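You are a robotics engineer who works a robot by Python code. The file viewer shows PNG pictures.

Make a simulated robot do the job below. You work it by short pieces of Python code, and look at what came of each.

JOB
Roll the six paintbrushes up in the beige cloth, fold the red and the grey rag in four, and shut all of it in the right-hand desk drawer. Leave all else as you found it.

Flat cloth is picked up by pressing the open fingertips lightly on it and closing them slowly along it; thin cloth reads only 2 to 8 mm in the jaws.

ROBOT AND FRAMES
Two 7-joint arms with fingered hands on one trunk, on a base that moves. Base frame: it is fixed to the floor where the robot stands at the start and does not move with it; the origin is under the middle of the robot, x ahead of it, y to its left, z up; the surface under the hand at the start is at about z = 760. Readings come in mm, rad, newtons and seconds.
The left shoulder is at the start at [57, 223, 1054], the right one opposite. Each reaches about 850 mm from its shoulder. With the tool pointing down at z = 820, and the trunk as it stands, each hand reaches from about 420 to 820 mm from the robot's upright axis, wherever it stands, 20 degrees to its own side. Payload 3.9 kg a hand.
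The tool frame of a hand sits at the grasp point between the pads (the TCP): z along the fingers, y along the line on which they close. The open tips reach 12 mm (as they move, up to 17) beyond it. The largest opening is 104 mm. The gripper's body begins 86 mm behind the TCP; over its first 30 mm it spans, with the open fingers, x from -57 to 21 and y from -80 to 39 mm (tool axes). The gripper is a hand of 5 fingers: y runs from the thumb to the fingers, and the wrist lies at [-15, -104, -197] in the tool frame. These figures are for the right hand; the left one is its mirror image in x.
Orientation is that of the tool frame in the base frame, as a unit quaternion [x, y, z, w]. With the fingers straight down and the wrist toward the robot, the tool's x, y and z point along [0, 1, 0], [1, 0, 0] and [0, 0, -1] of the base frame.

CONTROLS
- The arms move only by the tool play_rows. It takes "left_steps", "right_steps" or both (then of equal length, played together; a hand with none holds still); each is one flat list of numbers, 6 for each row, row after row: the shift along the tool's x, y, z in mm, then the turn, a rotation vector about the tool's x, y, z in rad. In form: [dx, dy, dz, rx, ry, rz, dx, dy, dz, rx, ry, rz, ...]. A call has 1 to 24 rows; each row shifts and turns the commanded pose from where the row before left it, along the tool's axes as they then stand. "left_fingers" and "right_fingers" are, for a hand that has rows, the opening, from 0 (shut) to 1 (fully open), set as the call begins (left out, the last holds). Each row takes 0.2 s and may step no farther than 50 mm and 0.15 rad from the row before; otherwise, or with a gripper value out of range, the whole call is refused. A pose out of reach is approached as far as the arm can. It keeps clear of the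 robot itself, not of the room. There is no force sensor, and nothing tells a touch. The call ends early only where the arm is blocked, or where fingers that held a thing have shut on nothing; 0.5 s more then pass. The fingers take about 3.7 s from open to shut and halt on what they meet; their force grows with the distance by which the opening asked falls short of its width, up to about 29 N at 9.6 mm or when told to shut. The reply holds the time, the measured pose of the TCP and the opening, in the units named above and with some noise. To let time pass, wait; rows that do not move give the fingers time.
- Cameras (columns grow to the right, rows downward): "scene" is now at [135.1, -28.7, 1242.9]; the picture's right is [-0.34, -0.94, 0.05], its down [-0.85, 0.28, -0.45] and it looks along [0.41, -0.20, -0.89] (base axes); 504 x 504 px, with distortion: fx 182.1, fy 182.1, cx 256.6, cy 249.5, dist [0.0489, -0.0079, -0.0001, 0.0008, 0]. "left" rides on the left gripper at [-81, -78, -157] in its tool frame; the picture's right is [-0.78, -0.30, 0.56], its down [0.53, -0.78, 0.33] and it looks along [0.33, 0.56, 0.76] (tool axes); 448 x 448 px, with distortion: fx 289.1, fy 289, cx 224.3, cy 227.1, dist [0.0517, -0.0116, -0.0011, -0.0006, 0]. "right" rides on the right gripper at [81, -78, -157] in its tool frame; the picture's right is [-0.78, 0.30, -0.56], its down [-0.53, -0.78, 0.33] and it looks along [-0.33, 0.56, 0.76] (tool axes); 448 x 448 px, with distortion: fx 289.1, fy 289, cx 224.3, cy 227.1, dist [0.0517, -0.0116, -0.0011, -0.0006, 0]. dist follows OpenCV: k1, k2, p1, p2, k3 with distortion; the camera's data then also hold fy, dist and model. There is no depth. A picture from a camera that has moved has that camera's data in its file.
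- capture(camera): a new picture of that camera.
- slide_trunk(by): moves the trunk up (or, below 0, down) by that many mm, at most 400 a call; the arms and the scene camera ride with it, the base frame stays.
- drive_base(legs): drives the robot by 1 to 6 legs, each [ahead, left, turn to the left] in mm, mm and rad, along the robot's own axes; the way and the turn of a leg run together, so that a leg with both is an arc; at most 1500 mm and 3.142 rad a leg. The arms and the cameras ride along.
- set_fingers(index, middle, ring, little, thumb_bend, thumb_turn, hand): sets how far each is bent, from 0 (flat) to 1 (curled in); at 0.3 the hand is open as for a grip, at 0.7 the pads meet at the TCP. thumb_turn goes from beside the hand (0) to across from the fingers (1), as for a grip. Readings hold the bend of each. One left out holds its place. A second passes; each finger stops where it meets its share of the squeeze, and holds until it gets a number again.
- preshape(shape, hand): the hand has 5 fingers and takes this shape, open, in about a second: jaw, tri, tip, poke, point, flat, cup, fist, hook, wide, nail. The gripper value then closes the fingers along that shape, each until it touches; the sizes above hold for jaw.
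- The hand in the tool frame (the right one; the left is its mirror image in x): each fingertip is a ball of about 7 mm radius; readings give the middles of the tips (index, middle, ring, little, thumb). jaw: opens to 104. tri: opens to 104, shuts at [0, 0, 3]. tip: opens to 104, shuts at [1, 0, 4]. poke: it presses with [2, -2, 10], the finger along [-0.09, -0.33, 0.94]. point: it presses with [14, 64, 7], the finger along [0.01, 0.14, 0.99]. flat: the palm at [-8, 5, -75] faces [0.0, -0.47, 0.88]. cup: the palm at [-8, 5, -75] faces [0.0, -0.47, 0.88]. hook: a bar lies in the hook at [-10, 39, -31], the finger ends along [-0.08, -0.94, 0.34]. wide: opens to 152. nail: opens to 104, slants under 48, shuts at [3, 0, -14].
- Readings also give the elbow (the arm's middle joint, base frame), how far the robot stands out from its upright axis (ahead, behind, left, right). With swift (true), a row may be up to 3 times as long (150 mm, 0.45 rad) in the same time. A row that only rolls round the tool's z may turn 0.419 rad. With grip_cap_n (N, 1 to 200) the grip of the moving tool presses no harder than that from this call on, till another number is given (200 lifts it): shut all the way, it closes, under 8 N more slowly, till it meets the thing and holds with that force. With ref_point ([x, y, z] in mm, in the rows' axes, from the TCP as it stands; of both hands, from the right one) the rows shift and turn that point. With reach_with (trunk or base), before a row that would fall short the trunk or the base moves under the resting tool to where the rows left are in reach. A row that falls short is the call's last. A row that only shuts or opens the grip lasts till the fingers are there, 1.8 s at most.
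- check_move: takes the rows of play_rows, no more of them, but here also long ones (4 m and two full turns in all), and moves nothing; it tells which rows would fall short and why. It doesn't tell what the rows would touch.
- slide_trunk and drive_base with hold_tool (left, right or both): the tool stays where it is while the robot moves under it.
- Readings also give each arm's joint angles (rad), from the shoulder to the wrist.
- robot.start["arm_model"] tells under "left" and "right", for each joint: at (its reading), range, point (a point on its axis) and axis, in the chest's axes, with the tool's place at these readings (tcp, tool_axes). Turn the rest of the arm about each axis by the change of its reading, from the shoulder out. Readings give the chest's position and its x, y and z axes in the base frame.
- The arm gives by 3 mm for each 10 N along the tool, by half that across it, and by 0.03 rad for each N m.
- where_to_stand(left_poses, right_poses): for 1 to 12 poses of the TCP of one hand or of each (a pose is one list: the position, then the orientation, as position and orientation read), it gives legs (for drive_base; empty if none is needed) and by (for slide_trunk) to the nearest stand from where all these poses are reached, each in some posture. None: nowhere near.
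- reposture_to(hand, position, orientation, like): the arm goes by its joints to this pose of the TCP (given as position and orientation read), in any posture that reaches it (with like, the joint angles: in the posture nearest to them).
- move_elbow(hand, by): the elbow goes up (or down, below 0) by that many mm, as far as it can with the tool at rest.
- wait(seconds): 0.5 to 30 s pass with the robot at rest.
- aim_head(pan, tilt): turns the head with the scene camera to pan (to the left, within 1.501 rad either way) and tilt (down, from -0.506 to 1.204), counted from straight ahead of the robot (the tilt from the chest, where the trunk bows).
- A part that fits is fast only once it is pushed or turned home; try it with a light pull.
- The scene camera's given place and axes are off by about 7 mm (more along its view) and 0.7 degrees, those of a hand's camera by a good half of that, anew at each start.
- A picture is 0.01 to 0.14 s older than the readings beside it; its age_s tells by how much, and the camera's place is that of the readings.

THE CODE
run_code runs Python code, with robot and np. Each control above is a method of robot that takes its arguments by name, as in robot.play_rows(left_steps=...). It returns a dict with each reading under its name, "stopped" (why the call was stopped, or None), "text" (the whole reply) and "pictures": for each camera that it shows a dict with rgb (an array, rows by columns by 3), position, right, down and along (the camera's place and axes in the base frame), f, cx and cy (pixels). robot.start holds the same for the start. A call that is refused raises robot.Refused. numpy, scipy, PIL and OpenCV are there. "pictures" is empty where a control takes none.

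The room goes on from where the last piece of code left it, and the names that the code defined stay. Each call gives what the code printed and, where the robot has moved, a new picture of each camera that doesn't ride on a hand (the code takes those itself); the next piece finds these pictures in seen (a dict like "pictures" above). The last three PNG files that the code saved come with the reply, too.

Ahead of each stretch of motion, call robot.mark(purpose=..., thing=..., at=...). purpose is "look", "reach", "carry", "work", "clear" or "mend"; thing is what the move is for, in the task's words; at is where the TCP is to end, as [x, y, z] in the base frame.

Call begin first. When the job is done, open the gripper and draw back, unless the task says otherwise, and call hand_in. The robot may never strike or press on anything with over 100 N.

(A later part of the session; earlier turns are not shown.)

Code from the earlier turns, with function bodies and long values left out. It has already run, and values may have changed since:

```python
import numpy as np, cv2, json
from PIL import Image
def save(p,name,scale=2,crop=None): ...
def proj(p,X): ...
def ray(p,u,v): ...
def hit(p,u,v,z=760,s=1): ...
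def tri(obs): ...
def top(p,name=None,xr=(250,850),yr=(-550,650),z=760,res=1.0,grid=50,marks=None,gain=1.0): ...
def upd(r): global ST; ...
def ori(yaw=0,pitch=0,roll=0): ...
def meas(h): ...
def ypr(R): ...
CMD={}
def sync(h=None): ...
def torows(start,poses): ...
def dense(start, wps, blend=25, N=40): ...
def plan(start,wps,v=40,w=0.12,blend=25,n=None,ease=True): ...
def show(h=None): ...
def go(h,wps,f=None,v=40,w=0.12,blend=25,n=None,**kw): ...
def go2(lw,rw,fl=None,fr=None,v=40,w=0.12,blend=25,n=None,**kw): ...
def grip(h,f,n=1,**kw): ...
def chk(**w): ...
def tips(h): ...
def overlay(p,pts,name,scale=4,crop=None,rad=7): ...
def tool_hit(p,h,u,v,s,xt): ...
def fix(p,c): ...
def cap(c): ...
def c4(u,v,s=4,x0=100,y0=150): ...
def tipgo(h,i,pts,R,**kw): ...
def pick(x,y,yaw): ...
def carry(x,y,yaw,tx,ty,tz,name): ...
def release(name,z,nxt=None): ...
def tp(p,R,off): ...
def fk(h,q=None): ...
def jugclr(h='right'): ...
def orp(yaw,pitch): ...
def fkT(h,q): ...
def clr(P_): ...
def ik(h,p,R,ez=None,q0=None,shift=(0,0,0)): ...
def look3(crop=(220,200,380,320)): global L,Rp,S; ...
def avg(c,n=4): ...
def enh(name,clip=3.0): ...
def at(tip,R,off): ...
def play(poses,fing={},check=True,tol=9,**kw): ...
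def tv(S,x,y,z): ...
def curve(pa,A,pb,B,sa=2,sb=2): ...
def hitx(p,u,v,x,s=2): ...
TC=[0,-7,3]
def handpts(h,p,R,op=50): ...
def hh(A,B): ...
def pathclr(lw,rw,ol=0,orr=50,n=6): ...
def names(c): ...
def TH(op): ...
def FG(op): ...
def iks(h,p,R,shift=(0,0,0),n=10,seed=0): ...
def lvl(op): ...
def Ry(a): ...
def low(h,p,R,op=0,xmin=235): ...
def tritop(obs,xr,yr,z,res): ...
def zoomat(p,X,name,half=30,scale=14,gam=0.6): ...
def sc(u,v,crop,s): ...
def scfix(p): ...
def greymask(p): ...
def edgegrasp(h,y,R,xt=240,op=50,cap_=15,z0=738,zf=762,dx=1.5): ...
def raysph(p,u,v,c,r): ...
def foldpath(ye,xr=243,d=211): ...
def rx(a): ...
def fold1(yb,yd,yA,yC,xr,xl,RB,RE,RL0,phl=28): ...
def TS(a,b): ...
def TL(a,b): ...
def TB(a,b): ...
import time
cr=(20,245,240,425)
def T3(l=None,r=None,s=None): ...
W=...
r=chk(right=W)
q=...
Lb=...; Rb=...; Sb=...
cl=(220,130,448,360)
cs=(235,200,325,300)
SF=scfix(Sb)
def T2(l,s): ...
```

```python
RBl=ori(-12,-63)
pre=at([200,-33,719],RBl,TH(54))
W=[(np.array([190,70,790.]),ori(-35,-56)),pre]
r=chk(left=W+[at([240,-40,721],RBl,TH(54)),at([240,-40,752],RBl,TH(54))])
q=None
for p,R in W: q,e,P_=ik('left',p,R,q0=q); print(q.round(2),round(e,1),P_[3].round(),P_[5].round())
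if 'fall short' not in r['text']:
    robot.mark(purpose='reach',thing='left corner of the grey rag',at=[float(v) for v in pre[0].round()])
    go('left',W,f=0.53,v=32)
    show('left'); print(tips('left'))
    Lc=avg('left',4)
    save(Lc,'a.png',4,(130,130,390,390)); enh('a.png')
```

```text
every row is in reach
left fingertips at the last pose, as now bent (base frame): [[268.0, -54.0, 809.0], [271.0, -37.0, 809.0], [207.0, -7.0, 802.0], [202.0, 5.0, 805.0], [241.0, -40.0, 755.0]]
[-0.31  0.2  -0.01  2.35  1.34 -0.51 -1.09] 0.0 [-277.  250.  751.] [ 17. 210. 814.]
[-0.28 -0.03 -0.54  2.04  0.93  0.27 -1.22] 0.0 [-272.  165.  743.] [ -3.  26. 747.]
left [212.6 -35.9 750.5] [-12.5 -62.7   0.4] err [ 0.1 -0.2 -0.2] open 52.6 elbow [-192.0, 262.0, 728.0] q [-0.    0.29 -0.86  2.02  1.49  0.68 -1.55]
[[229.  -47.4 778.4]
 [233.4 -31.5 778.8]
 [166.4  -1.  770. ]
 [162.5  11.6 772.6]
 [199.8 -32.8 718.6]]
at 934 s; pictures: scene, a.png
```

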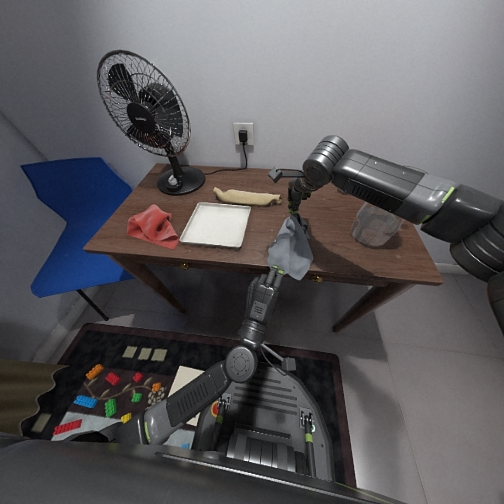

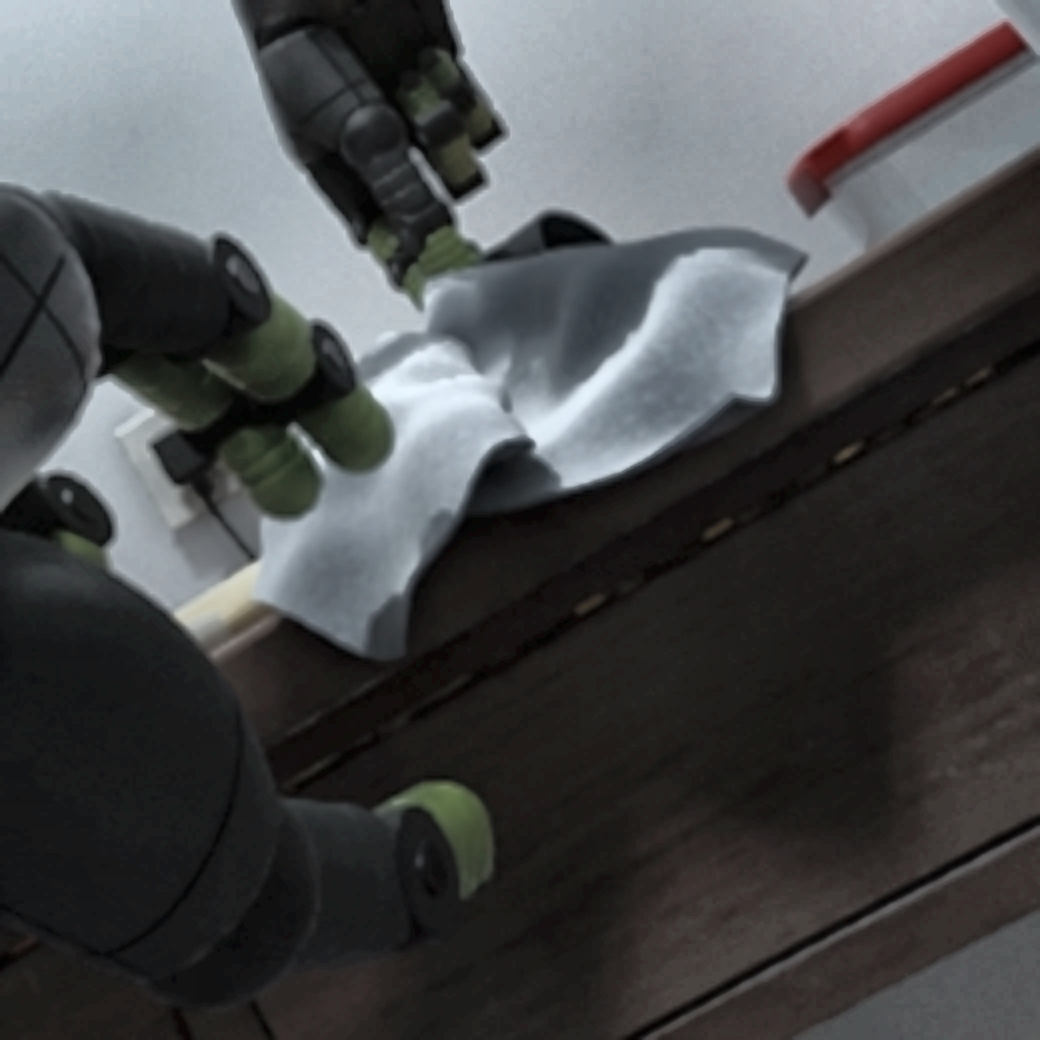

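```python
cc=(130,130,390,390)
def TT(a,b): X,e=tri([(Lb,*sc(*a,cl,4),1),(Lc,*sc(*b,cc,4),1)]); return X.round(1),np.round(e,1)
print('B',TT((580,485),(403,655)),'D',TT((625,362),(738,397)),'notch',TT((545,392),(528,440)),'edge',TT((440,503),(255,597)))
g=at([240,-38,762],RBl,TC)
r=chk(left=[at([240,-38,721],RBl,TH(54)),g,(np.array([240,140,775.]),ori(-15,-55)),(np.array([280,130,900.]),ori(-20,-30)),(np.array([330,110,1040.]),ori(-25,-10)),(np.array([430,20,1040.]),ori(-55,-10)),(np.array([475,-80,1040.]),ori(-74,-10)),(np.array([475,50,880.]),ori(-74,-20)),(np.array([475,-50,780.]),ori(-74,5))])
```

```text
B (array([224.9, -35.4, 742.1]), array([0.6, 0.6])) D (array([ 225.2, -106. ,  749.6]), array([0.7, 0.7])) notch (array([237.2, -72.5, 762. ]), array([1.1, 1.1])) edge (array([251.6,  -8.5, 763.9]), array([2.2, 2.2]))
left hand would fall short: row 4, 5, 6, 7, 8 (row 4: joint 3, 4, 5 at its end (1 is at the shoulder); short by 37.0 mm and 0.122 rad; another posture of the arm reaches the last pose; with reach_with the robot looks for a place from which the rows are in reach)
left fingertips at the last pose, as now bent (base frame): [[476.0, -84.0, 773.0], [493.0, -80.0, 773.0], [498.0, -41.0, 835.0], [509.0, -38.0, 842.0], [465.0, -16.0, 780.0]]
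at 935 s; pictures: scene
```

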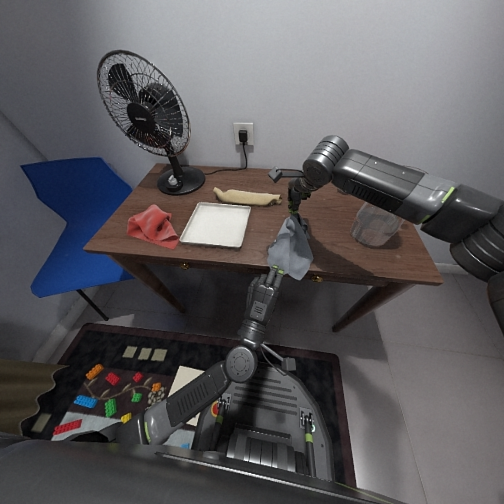

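```python
def chk2(**w):
    a={h+'_steps':torows(CMD[h],[(np.asarray(p,float),R) for p,R in ws]) for h,ws in w.items()}
    t=robot.check_move(**a)['text']; return t.split('\n')[0][:230]
tail=[((280,130,900),ori(-25,-30)),((330,110,1040),ori(-30,-10)),((430,20,1040),ori(-55,-10)),((470,-60,1030),ori(-70,-12)),((475,50,880),ori(-74,-20)),((475,-50,780),ori(-74,5))]
for mid in ([((235,40,775),ori(-30,-60)),((235,140,775),ori(-35,-55))],[((235,40,775),ori(-40,-60)),((235,140,775),ori(-45,-50))],[((235,40,775),ori(-25,-50)),((235,140,775),ori(-30,-40))],[((235,60,775),ori(-20,-62)),((235,150,775),ori(-20,-62))]):
    print(chk2(left=[at([240,-38,721],RBl,TH(54)),g]+mid+tail))
```

```text
every row is in reach
every row is in reach
left hand would fall short: row 5, 6, 7, 8 (row 5: joint 3, 5 at its end (1 is at the shoulder); short by 46.0 mm and 0.07 rad; another posture of the arm reaches the last pose; with reach_with the robot looks for a place from whi
left hand would fall short: row 5, 6, 7, 8 (row 5: joint 3, 5 at its end (1 is at the shoulder); short by 28.0 mm and 0.122 rad; another posture of the arm reaches the last pose; with reach_with the robot looks for a place from wh
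at 935 s; pictures: scene
```

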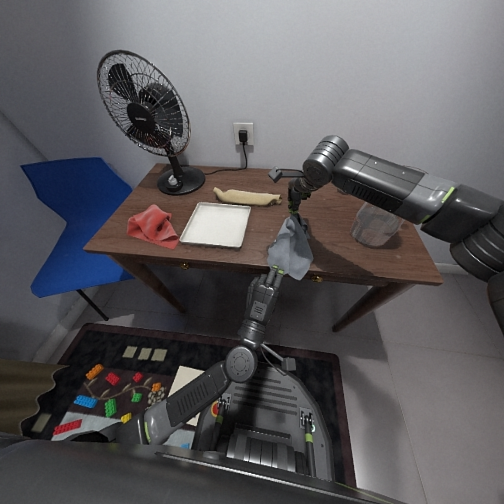

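```python
def edge2(h,y,R,xt=238,z0=722,op=54,zf=762,cap_=15):
    go(h,[at([xt,y,z0],R,TH(op)),at([xt,y,752],R,TH(op))],v=[12,8],blend=6)
    p0=CMD[h][0]; p1=at([xt+1,y,zf],R,TC)[0]; n=8
    play({h:[(p0+(p1-p0)*min(1,(i+1)/n),R) for i in range(n+3)]},{h:0},grip_cap_n=cap_)
    T=tips(h); show(h); print(T, np.linalg.norm(T[:2]-T[4],axis=1))
robot.mark(purpose='reach',thing='left corner of the grey rag',at=[237,-38,768])
edge2('left',-38,RBl,xt=236,z0=722)
Lc=avg('left',4); save(Lc,'a.png',4,(130,130,390,390)); enh('a.png')
```

```text
left [236.9 -37.9 770.1] [-12.5 -62.7   0.4] err [-0.6  0.2  0.5] open 0.0 elbow [-179.0, 248.0, 724.0] q [ 0.04  0.24 -0.81  2.04  1.61  0.62 -1.67]
[[239.6 -47.5 769.9]
 [243.8 -32.9 770. ]
 [189.2  -2.2 790.1]
 [186.4   9.9 791.9]
 [236.3 -38.4 760.2]] [13.70364915 13.51073647]
at 942 s; pictures: scene, a.png
```

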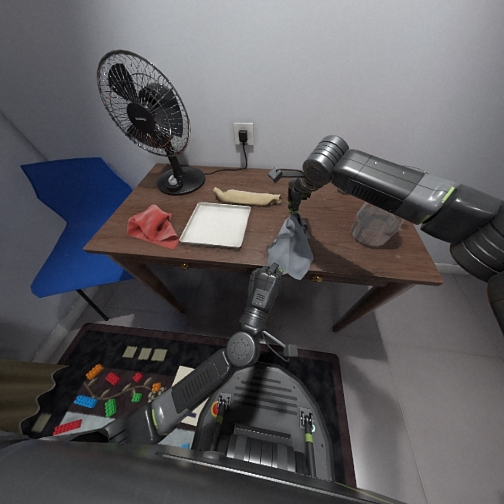

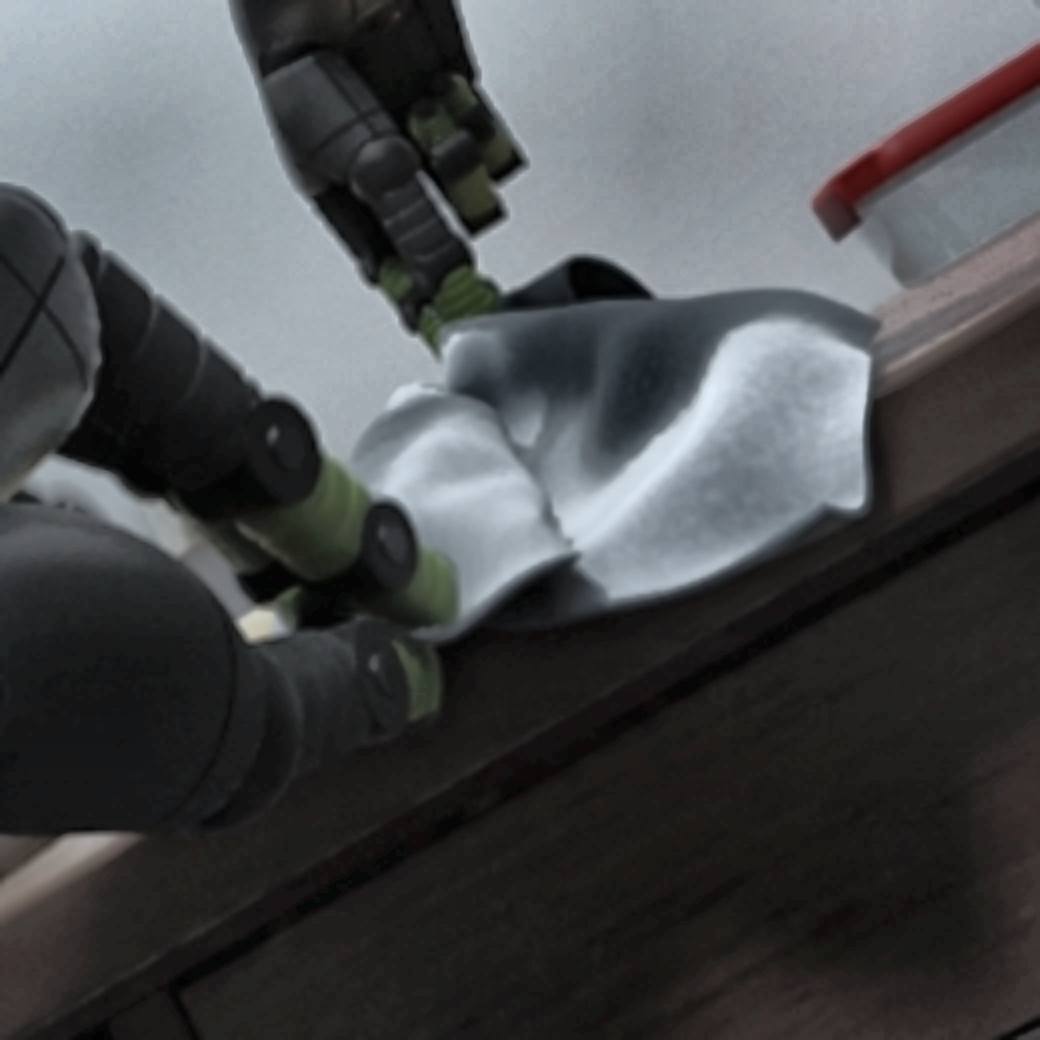

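```python
lw=[(np.array([234,0,780.]),ori(-22,-62)),(np.array([236,75,782.]),ori(-33,-58))]
rw=[(np.array([432,-58,815.]),ori(13,3)),(np.array([430,-30,795.]),ori(10,0))]
print(chk2(left=lw+tail,right=[rw[0]]+[rw[1]]*(len(tail)+1)))
robot.mark(purpose='work',thing='open the hem of the grey rag',at=[236,75,782])
go2(lw,rw,v=14,blend=10)
robot.mark(purpose='clear',thing='middle of the grey rag',at=[300,-110,860])
grip('right',0.3,n=4)
go('right',[(np.array([425,-35,835.]),ori(10,-3)),(np.array([300,-110,860.]),ori(18,-30))],v=[18,35],blend=20)
show(); print(np.linalg.norm(tips('left')[:2]-tips('left')[4],axis=1))
Lb=avg('left',4); Sb=avg('scene',6); Rb=avg('right',4)
save(Lb,'a.png',2); save(Rb,'b.png',2); save(Sb,'c.png',8,(215,190,345,300))
```

```text
left hand would fall short: row 3, 4, 5, 6 (row 3: joint 3, 5 at its end (1 is at the shoulder); short by 29.0 mm and 0.105 rad; another posture of the arm reaches the last pose; with reach_with the robot looks for a place from wh
left [235.6  74.7 782.4] [-32.9 -57.9  -0.3] err [-0.4 -0.3  0.4] open 0.0 elbow [-182.0, 395.0, 796.0] q [-0.03  0.72 -0.43  2.19  1.81  0.12 -1.29]
right [ 298.8 -109.7  860.5] [ 18.  -30.1  -0.2] err [-1.2  0.3  0.5] open 33.0 elbow [87.0, -483.0, 984.0] q [ 1.49  0.8  -1.57  2.32  0.16 -1.23  1.44]
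[13.31390251 12.01540678]
at 952 s; pictures: scene, a.png, b.png, c.png
```

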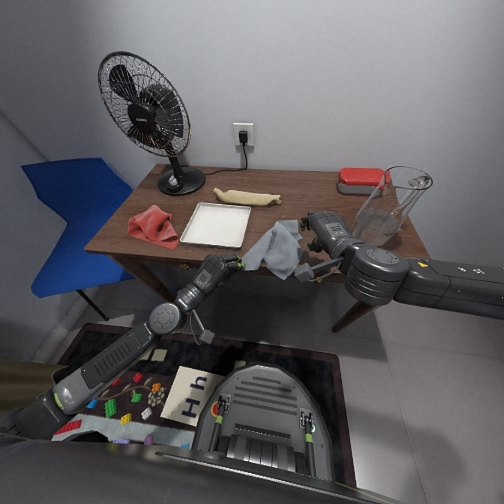

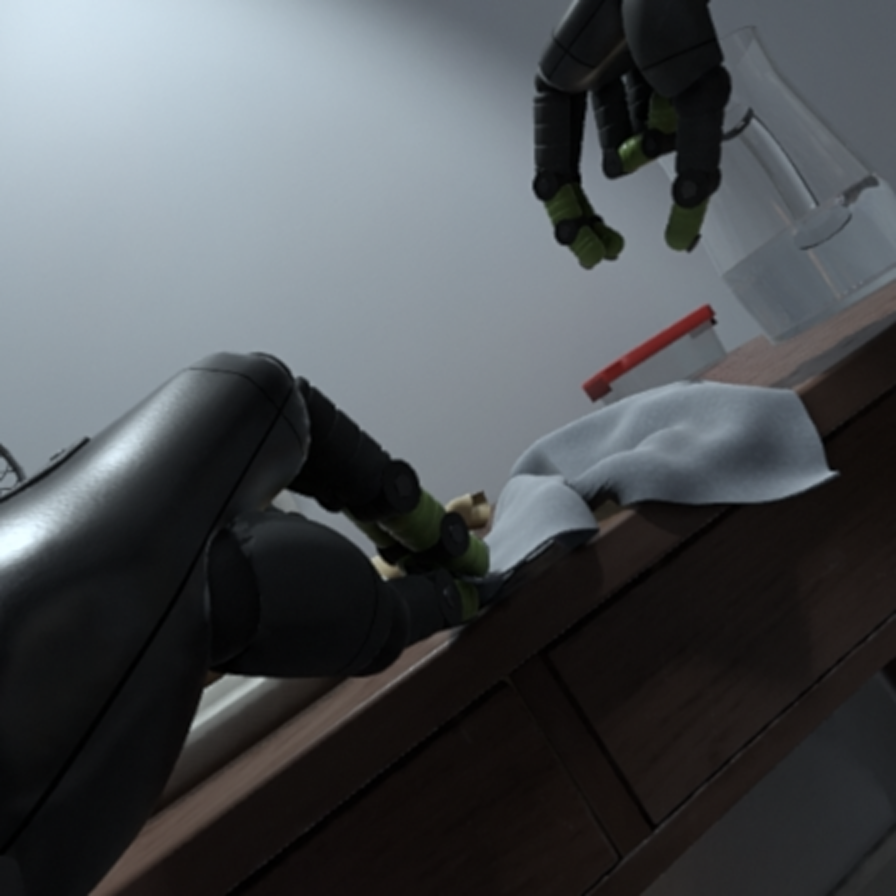

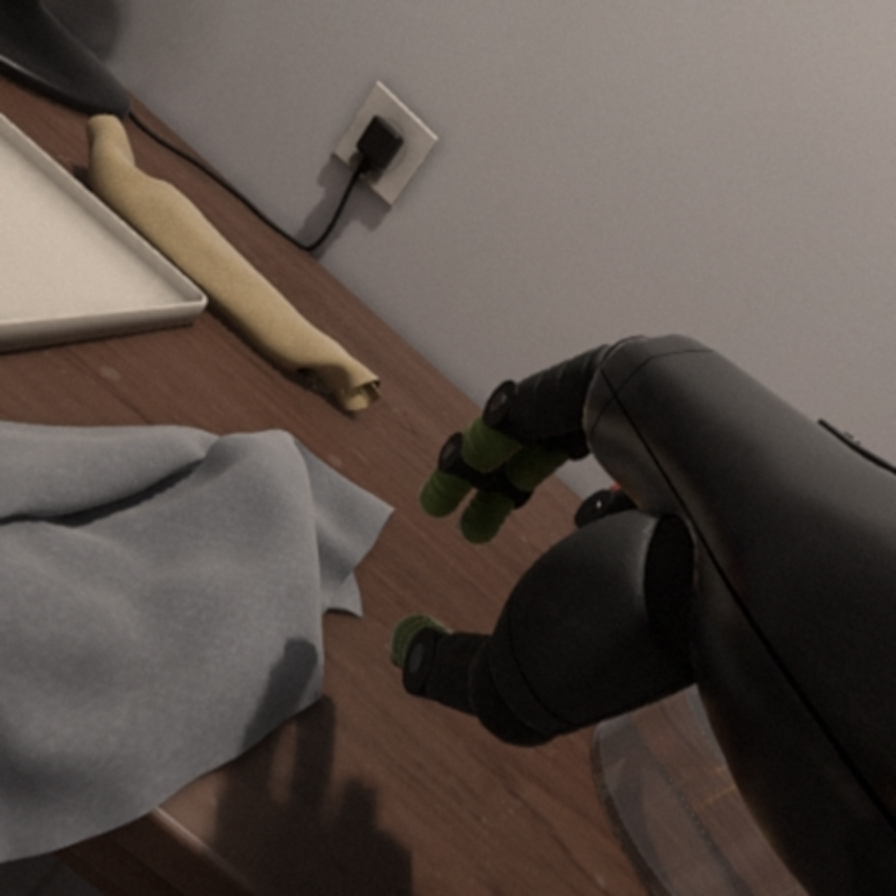

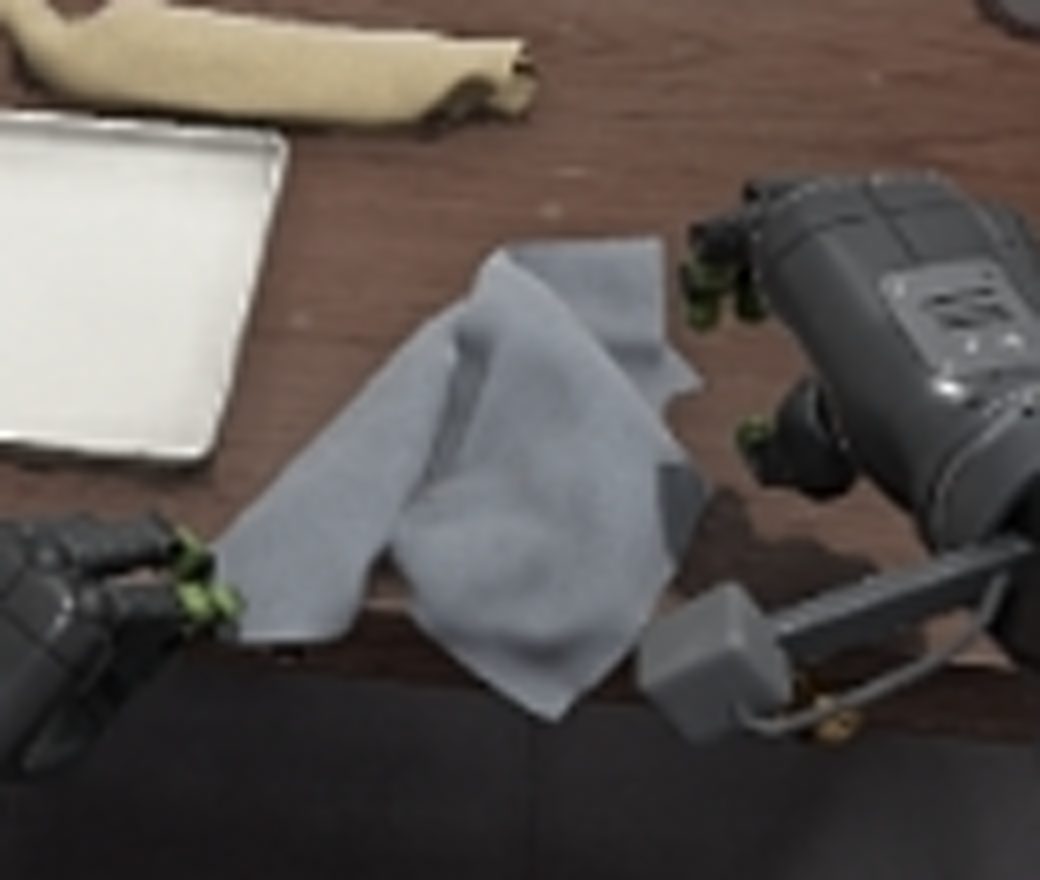

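```python
X,e=tri([(Lb,838,474,2),(scfix(Sb),*sc(553,720,(215,190,345,300),8),1)]); print(X.round(1),e)
RDr=ori(28,-62)
d=np.array([np.cos(np.radians(28)),np.sin(np.radians(28)),0])
tgt=np.array([236,X[1]+3,0])
pre=at(tgt-38*d+[0,0,718],RDr,TH(54))
W=[(np.array([205,-105,815.]),ori(24,-50)),pre]
print(chk2(right=W), min(pathclr([CMD['left']]*2,W,0,54)))
robot.mark(purpose='reach',thing='right corner of the grey rag',at=[float(v) for v in pre[0].round()])
go('right',W,f=0.53,v=28,blend=20)
show('right'); print(tips('right'))
Rc=avg('right',4); Lc=avg('left',3)
save(Rc,'a.png',4,(70,130,330,390)); enh('a.png'); save(Lc,'b.png',5,(280,150,448,310))
```

```text
[224.9 -62.4 733.2] [2.5507048202853126, 2.5507048202853837]
every row is in reach 110
right [213.7 -70.4 749.5] [ 28.2 -62.   -0.3] err [-0.5  0.6  0.1] open 54.1 elbow [23.0, -471.0, 856.0] q [ 0.93  0.75 -1.85  2.09 -1.3  -1.2   1.98]
[[ 225.3  -53.6  778. ]
 [ 235.1  -69.7  777.8]
 [ 180.2 -116.5  769.4]
 [ 179.3 -129.9  771.4]
 [ 202.1  -76.8  715.9]]
at 955 s; pictures: scene, a.png, b.png
```

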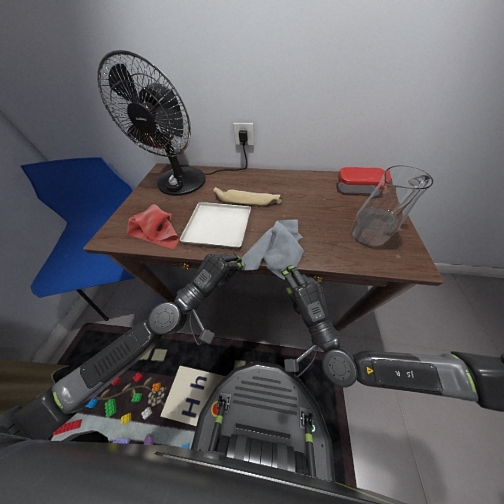

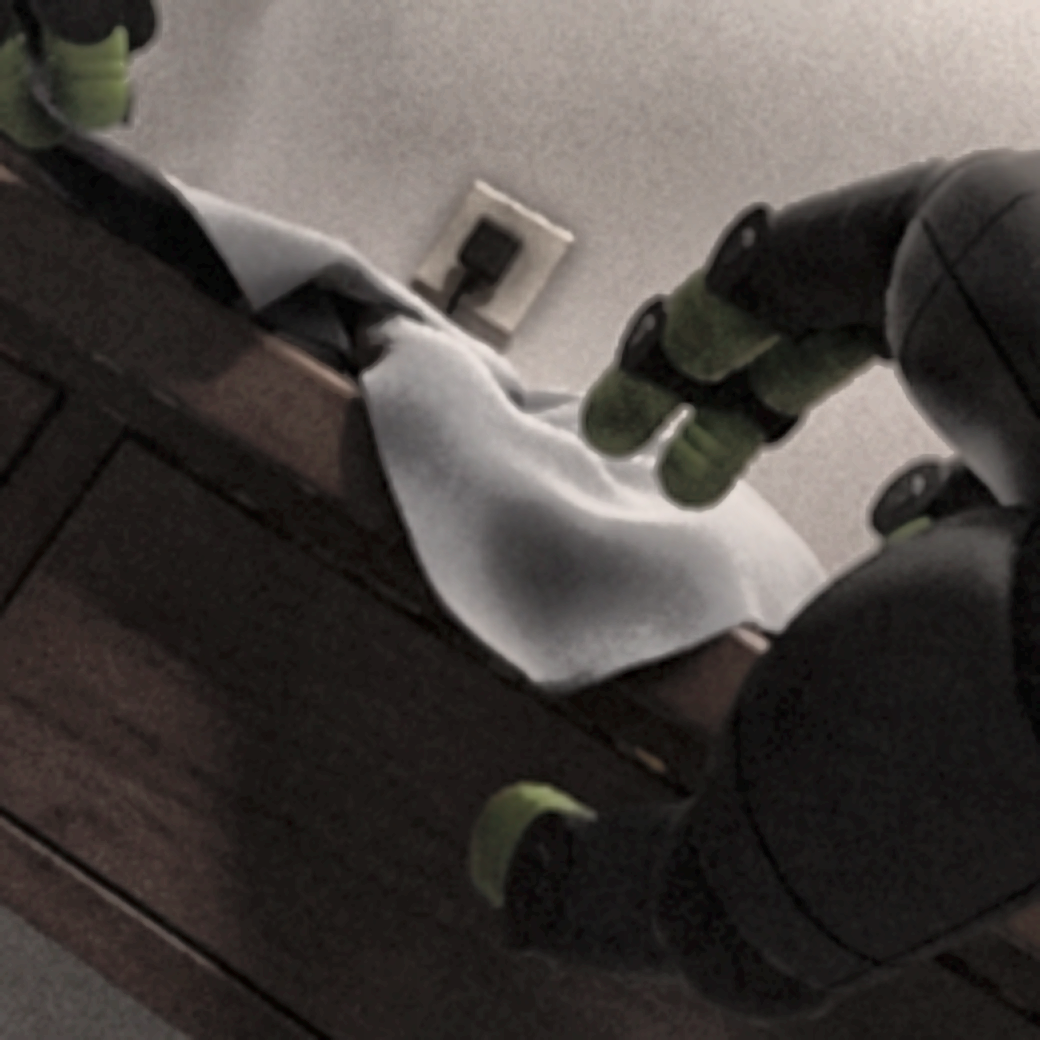

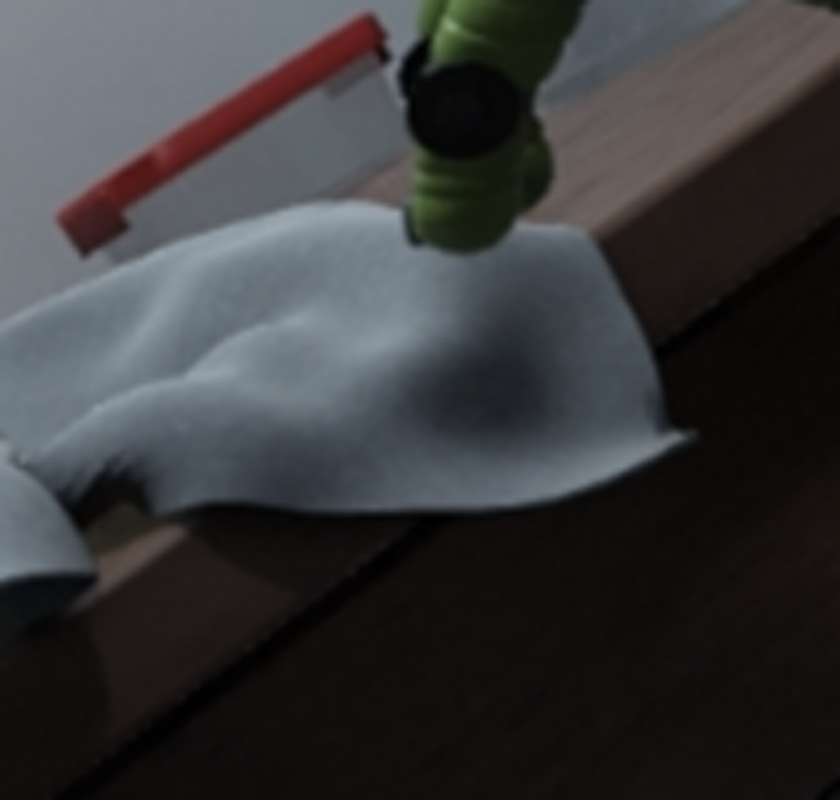

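```python
X,e=tri([(Rc,*sc(545,688,(70,130,330,390),4),1),(Lc,*sc(695,436,(280,150,448,310),5),1)]); print(X.round(1),e)
y=X[1]+2
assert abs(X[0]-224)<8 and abs(X[2]-734)<8
W=[at([238,y,X[2]-17],RDr,TH(54)),at([238,y,X[2]-2],RDr,TH(54)),at([230,y,751],RDr,TH(54))]
go('right',W,v=[12,8,8],blend=5)
Rc=avg('right',3); Lc=avg('left',3); print(tips('right'))
save(Rc,'a.png',4,(70,130,330,390)); enh('a.png'); save(Lc,'b.png',5,(280,130,448,290))
```

```text
[230.3 -64.3 733.8] [0.9317393520502557, 0.9317393520501892]
[[ 253.3  -38.8  810.7]
 [ 263.1  -54.9  810.5]
 [ 208.2 -101.6  802.1]
 [ 207.2 -115.   804.1]
 [ 230.1  -62.   748.6]]
at 957 s; pictures: scene, a.png, b.png
```

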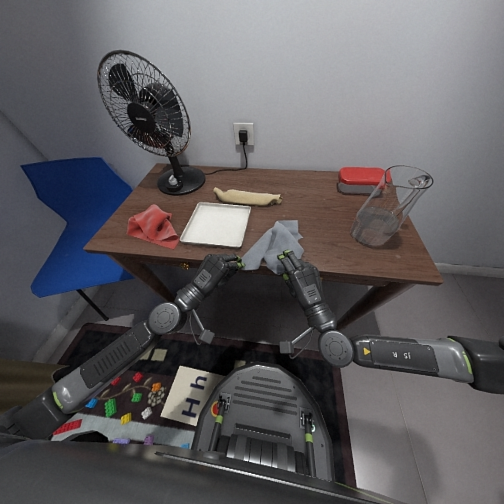

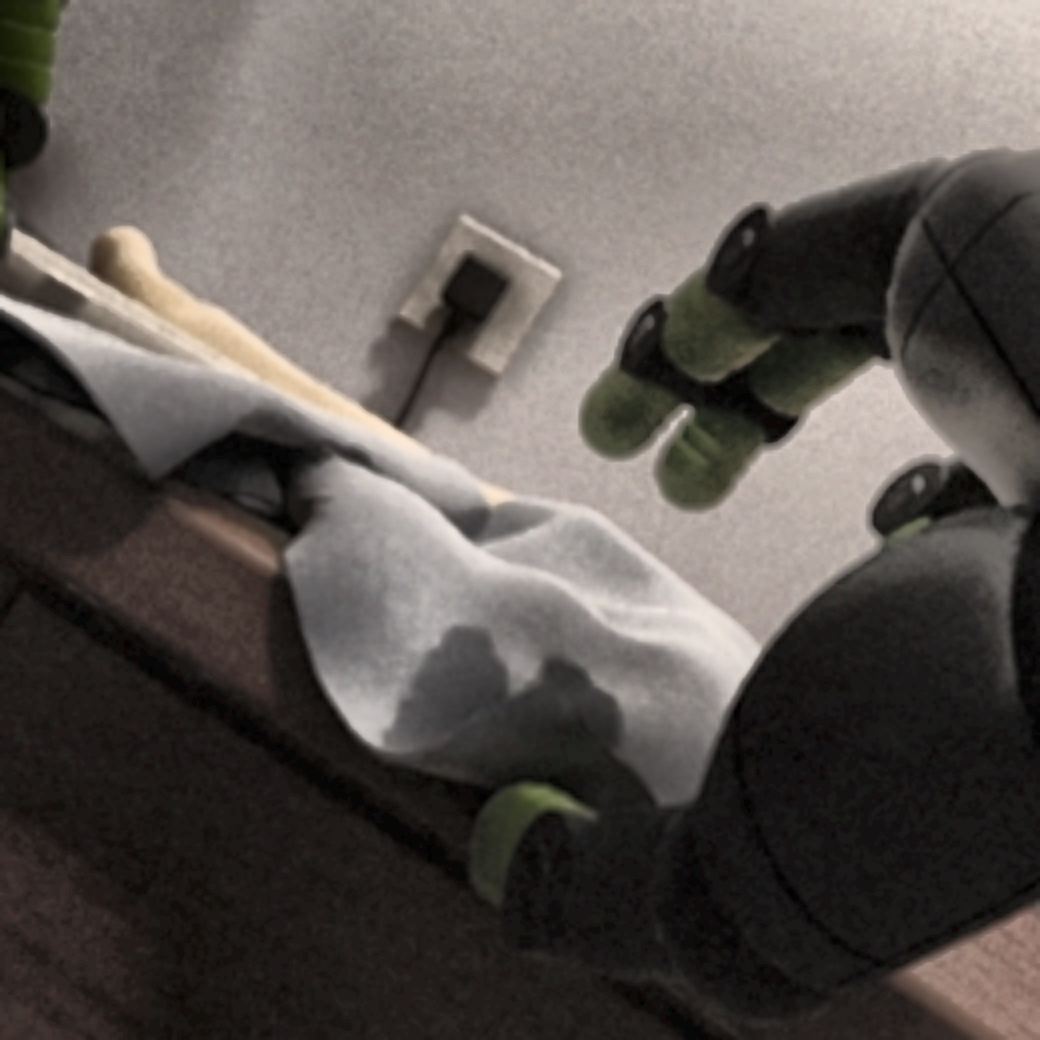

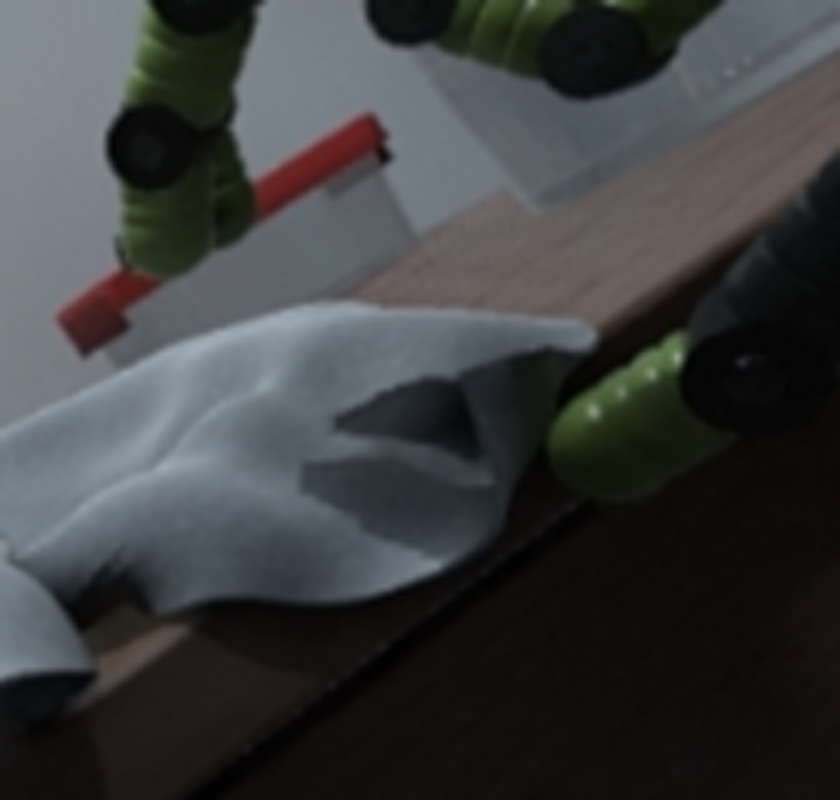

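```python
Rc=avg('right',8); Lc=avg('left',8)
def zg(p,crop,name,s,gam=0.55):
    im=p['rgb'][crop[1]:crop[3],crop[0]:crop[2]].astype(float)/255
    im=(np.clip(im/np.percentile(im,98),0,1)**gam*255).astype(np.uint8)
    Image.fromarray(cv2.resize(im,None,fx=s,fy=s,interpolation=cv2.INTER_CUBIC)).save(name)
zg(Rc,(140,270,260,370),'a.png',9); zg(Lc,(335,180,425,260),'b.png',11)
```

```text
at 957 s; pictures: a.png, b.png
```

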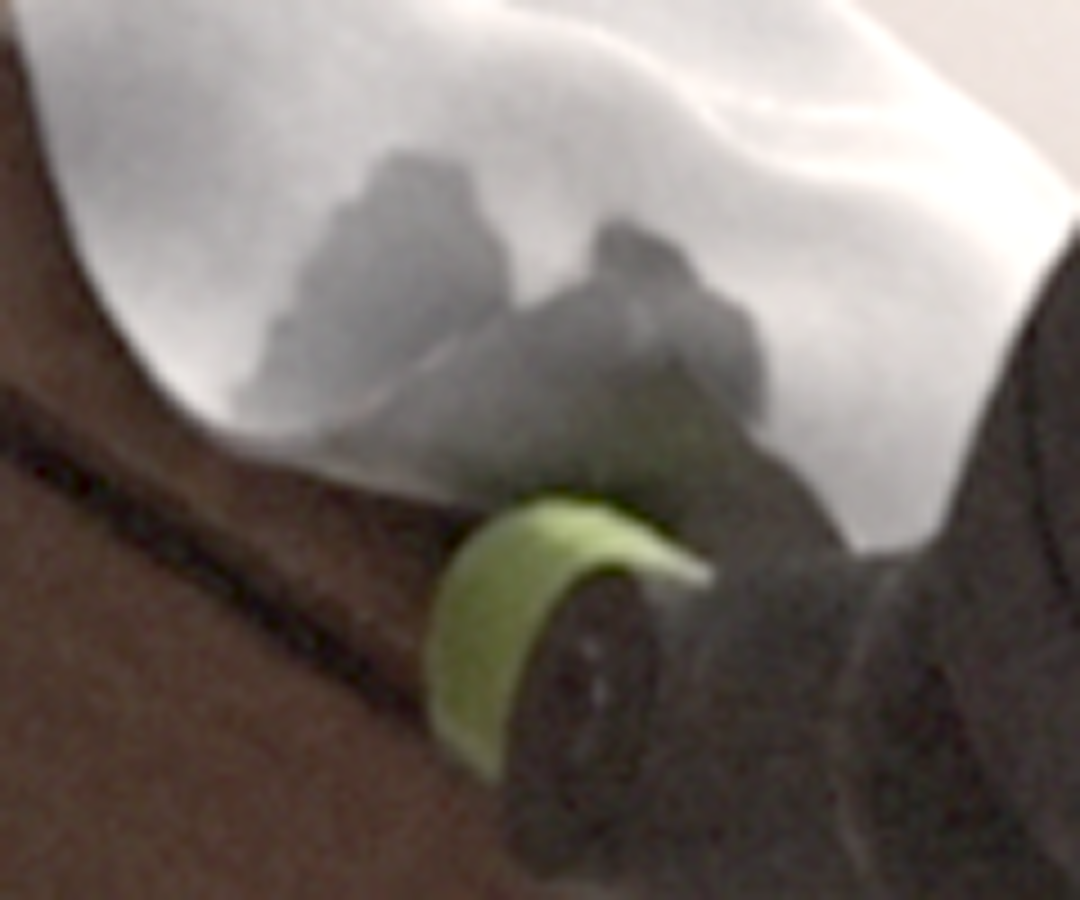

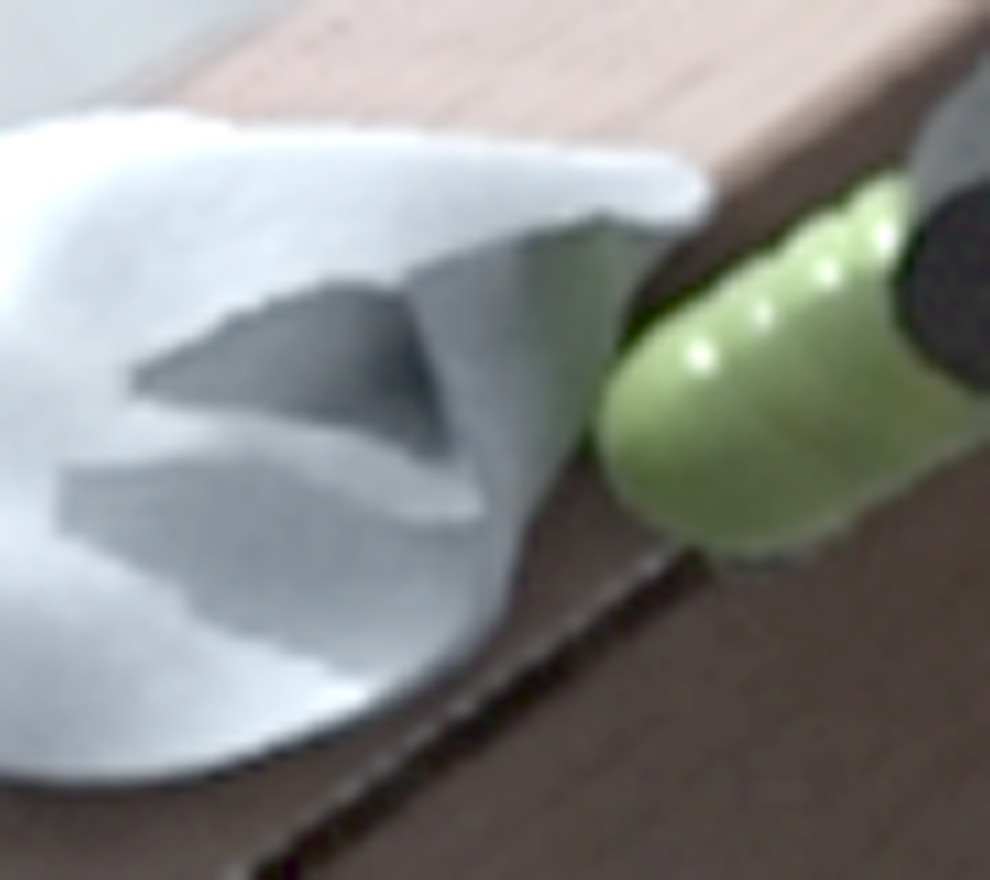

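```python
cr=(140,270,260,370); cl=(335,180,425,260)
def TT(a,b): X,e=tri([(Rc,*sc(*a,cr,9),1),(Lc,*sc(*b,cl,11),1)]); return X.round(1),np.round(e,1)
for a in [(600,280),(620,275),(665,350),(500,320)]:
    print(a,TT(a,(410,280)),TT(a,(600,215)))
print('left base',TT((235,425),(370,690)),'right base',TT((850,555),(700,190)))
print('thumb',TT((560,640),(700,430)))
```

```text
(600, 280) (array([234.5, -51.2, 770.1]), array([0.5, 0.5])) (array([218.5, -52.2, 770.7]), array([1.7, 1.7]))
(620, 275) (array([235.7, -52.1, 770.5]), array([1.1, 1.1])) (array([219.4, -53. , 771. ]), array([2.2, 2.2]))
(665, 350) (array([242.3, -57.3, 768.3]), array([0.1, 0.1])) (array([225. , -57.8, 769. ]), array([1.3, 1.3]))
(500, 320) (array([229.4, -47.4, 768. ]), array([2.4, 2.4])) (array([214.3, -48.7, 768.6]), array([1., 1.]))
left base (array([239.2, -34.4, 748.3]), array([0.1, 0.1])) right base (array([236.5, -75.2, 763.7]), array([0.6, 0.6]))
thumb (array([233.2, -61.5, 750.4]), array([0.5, 0.5]))
at 957 s; pictures: none, as the robot has not moved
```

```python
RDr=ori(28,-48)
go('right',[at([230,-57,756],RDr,TH(54))],v=8,w=0.09)
p0=CMD['right'][0]; p1=at([231,-56,758],RDr,TC)[0]; n=8
play({'right':[(p0+(p1-p0)*min(1,(i+1)/n),RDr) for i in range(n+3)]},{'right':0},grip_cap_n=15)
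T=tips('right'); show('right'); print(T, np.linalg.norm(T[:2]-T[4],axis=1))
Rc=avg('right',6); Lc=avg('left',6)
zg(Rc,(130,230,280,370),'a.png',7); zg(Lc,(325,160,435,260),'b.png',9)
```

```text
right [233.  -54.2 764.8] [ 28.  -48.3  -0.4] err [-0.2  0.6 -0.4] open 0.0 elbow [51.0, -465.0, 878.0] q [ 1.06  0.73 -1.78  2.22 -0.8  -1.13  1.71]
[[ 235.2  -43.3  766.4]
 [ 242.5  -57.8  763.7]
 [ 204.8  -97.2  796.3]
 [ 204.4 -110.2  800. ]
 [ 230.7  -55.4  755.9]] [16.64061297 14.34712515]
at 962 s; pictures: scene, a.png, b.png
```

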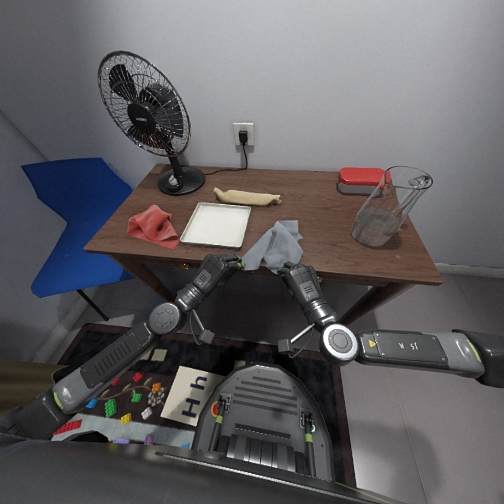

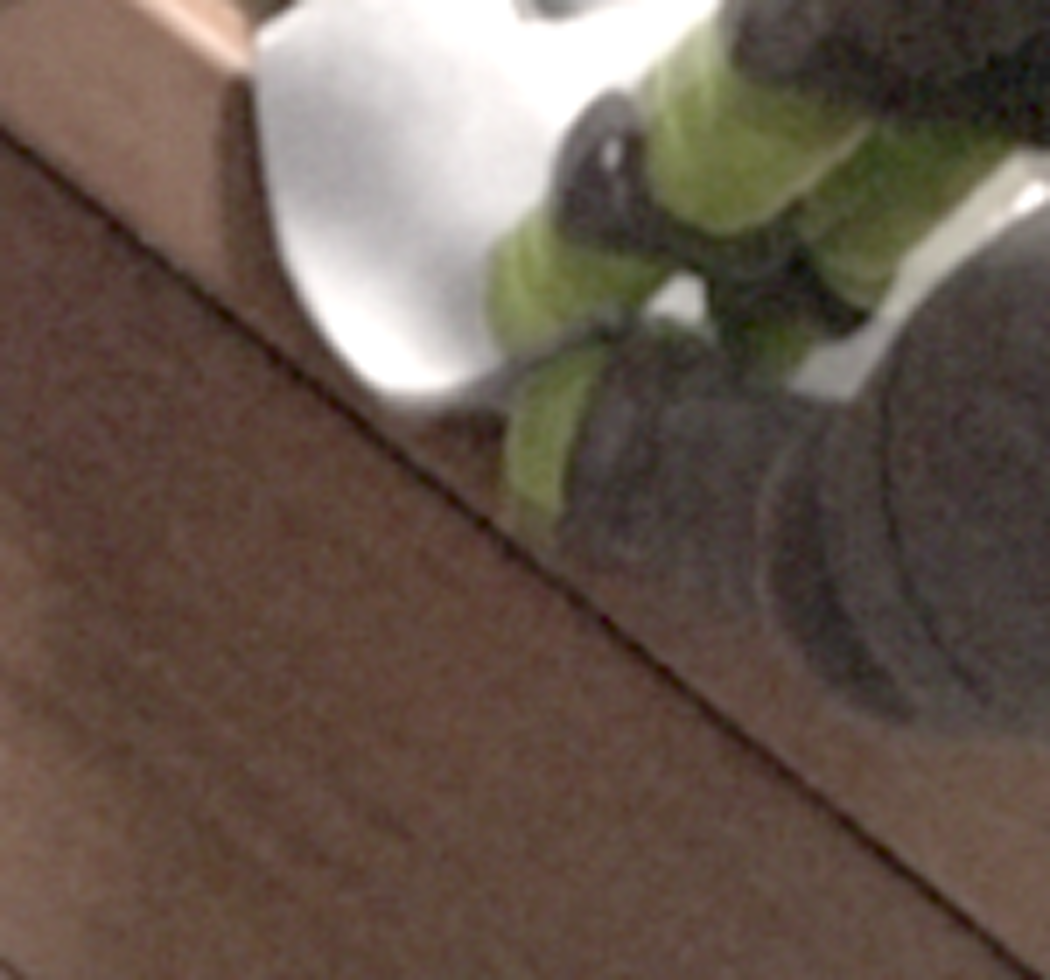

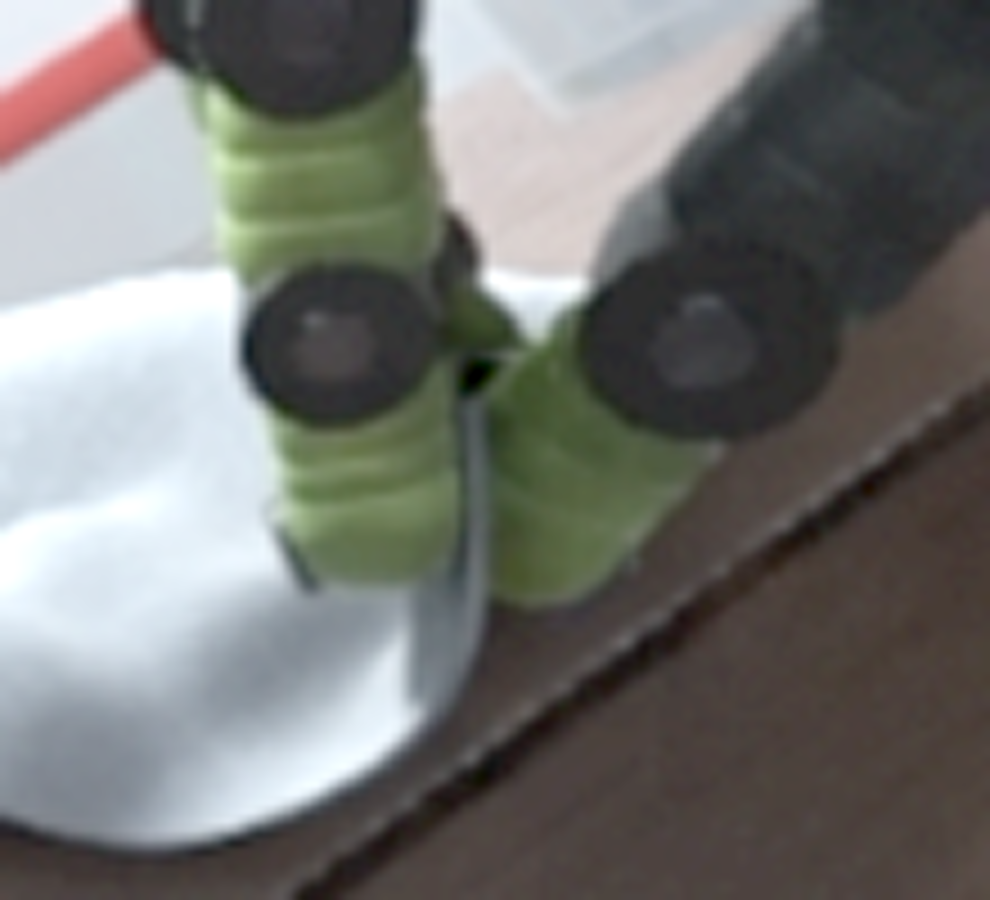

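```python
P=lambda *a: np.array(a,float)
lw=[(P(234,150,800),ori(-40,-54)),(P(300,130,925),ori(-42,-30)),(P(365,70,1040),ori(-52,-14))]
for rr in ([ori(22,-45),ori(-2,-28,12),ori(-28,-12,25)],[ori(22,-45),ori(5,-25,10),ori(-15,-10,20)]):
    rw=[(P(236,-62,798),rr[0]),(P(243,-88,925),rr[1]),(P(243,-125,1040),rr[2])]
    print([round(np.linalg.norm(a[0]-b[0])) for a,b in zip(lw,rw)], min(pathclr(lw,rw,0,0)))
    print(chk2(left=lw+[(P(474,-75,1040),ori(-72,-12))],right=rw+[(P(243,-80,1040),ori(-55,-5,35))]))
    q=None
    for p,R in rw: q,e,P_=ik('right',p,R,q0=q); print(q.round(2),round(e,1),P_[3].round(),P_[5].round())
# lay-down poses with the base 90 mm further right
yh=-165
for Rr_ in (ori(-55,-5,35),ori(-50,0,50),ori(-46,5,70),ori(-60,5,25)):
    q=np.array([1.6,0.1,-1.4,1.9,0.5,-1.8,2.0]); out=[]
    for y,z in [(yh-10,1030),(yh+70,960),(yh+150,878),(yh+11,780)]:
        q,e,P_=ik('right',P(243,y,z),Rr_,q0=q,shift=(0,-90,0)); out.append((q[3:].round(2).tolist(),round(e,1),P_[3].round().tolist()))
    print(Rr_.apply([0,1,0]).round(2),Rr_.apply([0,0,1]).round(2)); [print('   ',o) for o in out]
```

```text
[212, 225, 230] 116
every row is in reach
[ 1.12  0.7  -1.72  2.35 -0.59 -1.32  1.57] 0.0 [  68. -457.  888.] [  44. -156.  864.]
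[ 1.39  0.55 -1.23  2.5   0.28 -1.85  1.53] 0.0 [ 129. -416.  947.] [  60. -137. 1044.]
[ 1.9   0.59 -1.12  2.33  1.04 -2.    2.05] 0.0 [ 135. -428. 1094.] [  76. -146. 1187.]
[212, 225, 230] 116
every row is in reach
[ 1.12  0.7  -1.72  2.35 -0.59 -1.32  1.57] 0.0 [  68. -457.  888.] [  44. -156.  864.]
[ 1.48  0.64 -1.25  2.49  0.45 -1.69  1.51] 0.0 [ 123. -440.  975.] [  72. -152. 1055.]
[ 1.71  0.58 -0.88  2.29  1.03 -1.99  1.7 ] 0.0 [ 141. -426. 1046.] [  92. -169. 1199.]
[ 0.57 -0.82  0.09] [ 0.51  0.27 -0.82]
    ([2.2, 1.26, -2.0, 2.83], np.float64(0.0), [136.0, -447.0, 1188.0])
    ([2.06, 1.15, -2.0, 2.99], np.float64(2.1), [167.0, -356.0, 1153.0])
    ([1.8, 0.94, -2.0, 2.99], np.float64(8.4), [175.0, -274.0, 1077.0])
    ([2.16, 0.53, -2.0, 2.99], np.float64(6.9), [173.0, -416.0, 983.0])
[ 0.64 -0.77 -0.  ] [ 0.59  0.49 -0.64]
    ([2.4, 0.95, -2.0, 2.86], np.float64(0.0), [147.0, -485.0, 1118.0])
    ([2.26, 0.76, -2.0, 2.99], np.float64(9.2), [179.0, -402.0, 1084.0])
    ([2.01, 0.49, -2.0, 2.99], np.float64(11.2), [182.0, -321.0, 1005.0])
    ([2.28, 0.09, -1.9, 2.99], np.float64(0.0), [144.0, -464.0, 932.0])
[ 0.69 -0.72 -0.09] [ 0.66  0.67 -0.34]
    ([2.5, 0.56, -1.86, 2.99], np.float64(16.9), [142.0, -512.0, 1066.0])
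    ([2.4, 0.17, -2.0, 2.99], np.float64(1.6), [170.0, -427.0, 982.0])
    ([2.12, -0.1, -1.95, 2.99], np.float64(0.0), [157.0, -352.0, 910.0])
    ([2.27, -0.47, -1.6, 2.99], np.float64(0.0), [65.0, -516.0, 852.0])
[ 0.5  -0.86 -0.09] [ 0.33  0.28 -0.9 ]
    ([2.02, 1.48, -2.0, 2.77], np.float64(0.0), [138.0, -447.0, 1183.0])
    ([1.92, 1.37, -1.94, 2.93], np.float64(0.0), [165.0, -365.0, 1156.0])
    ([1.7, 1.21, -1.91, 2.99], np.float64(0.0), [174.0, -281.0, 1095.0])
    ([2.09, 0.85, -1.91, 2.99], np.float64(0.0), [175.0, -419.0, 1002.0])
at 962 s; pictures: scene
```

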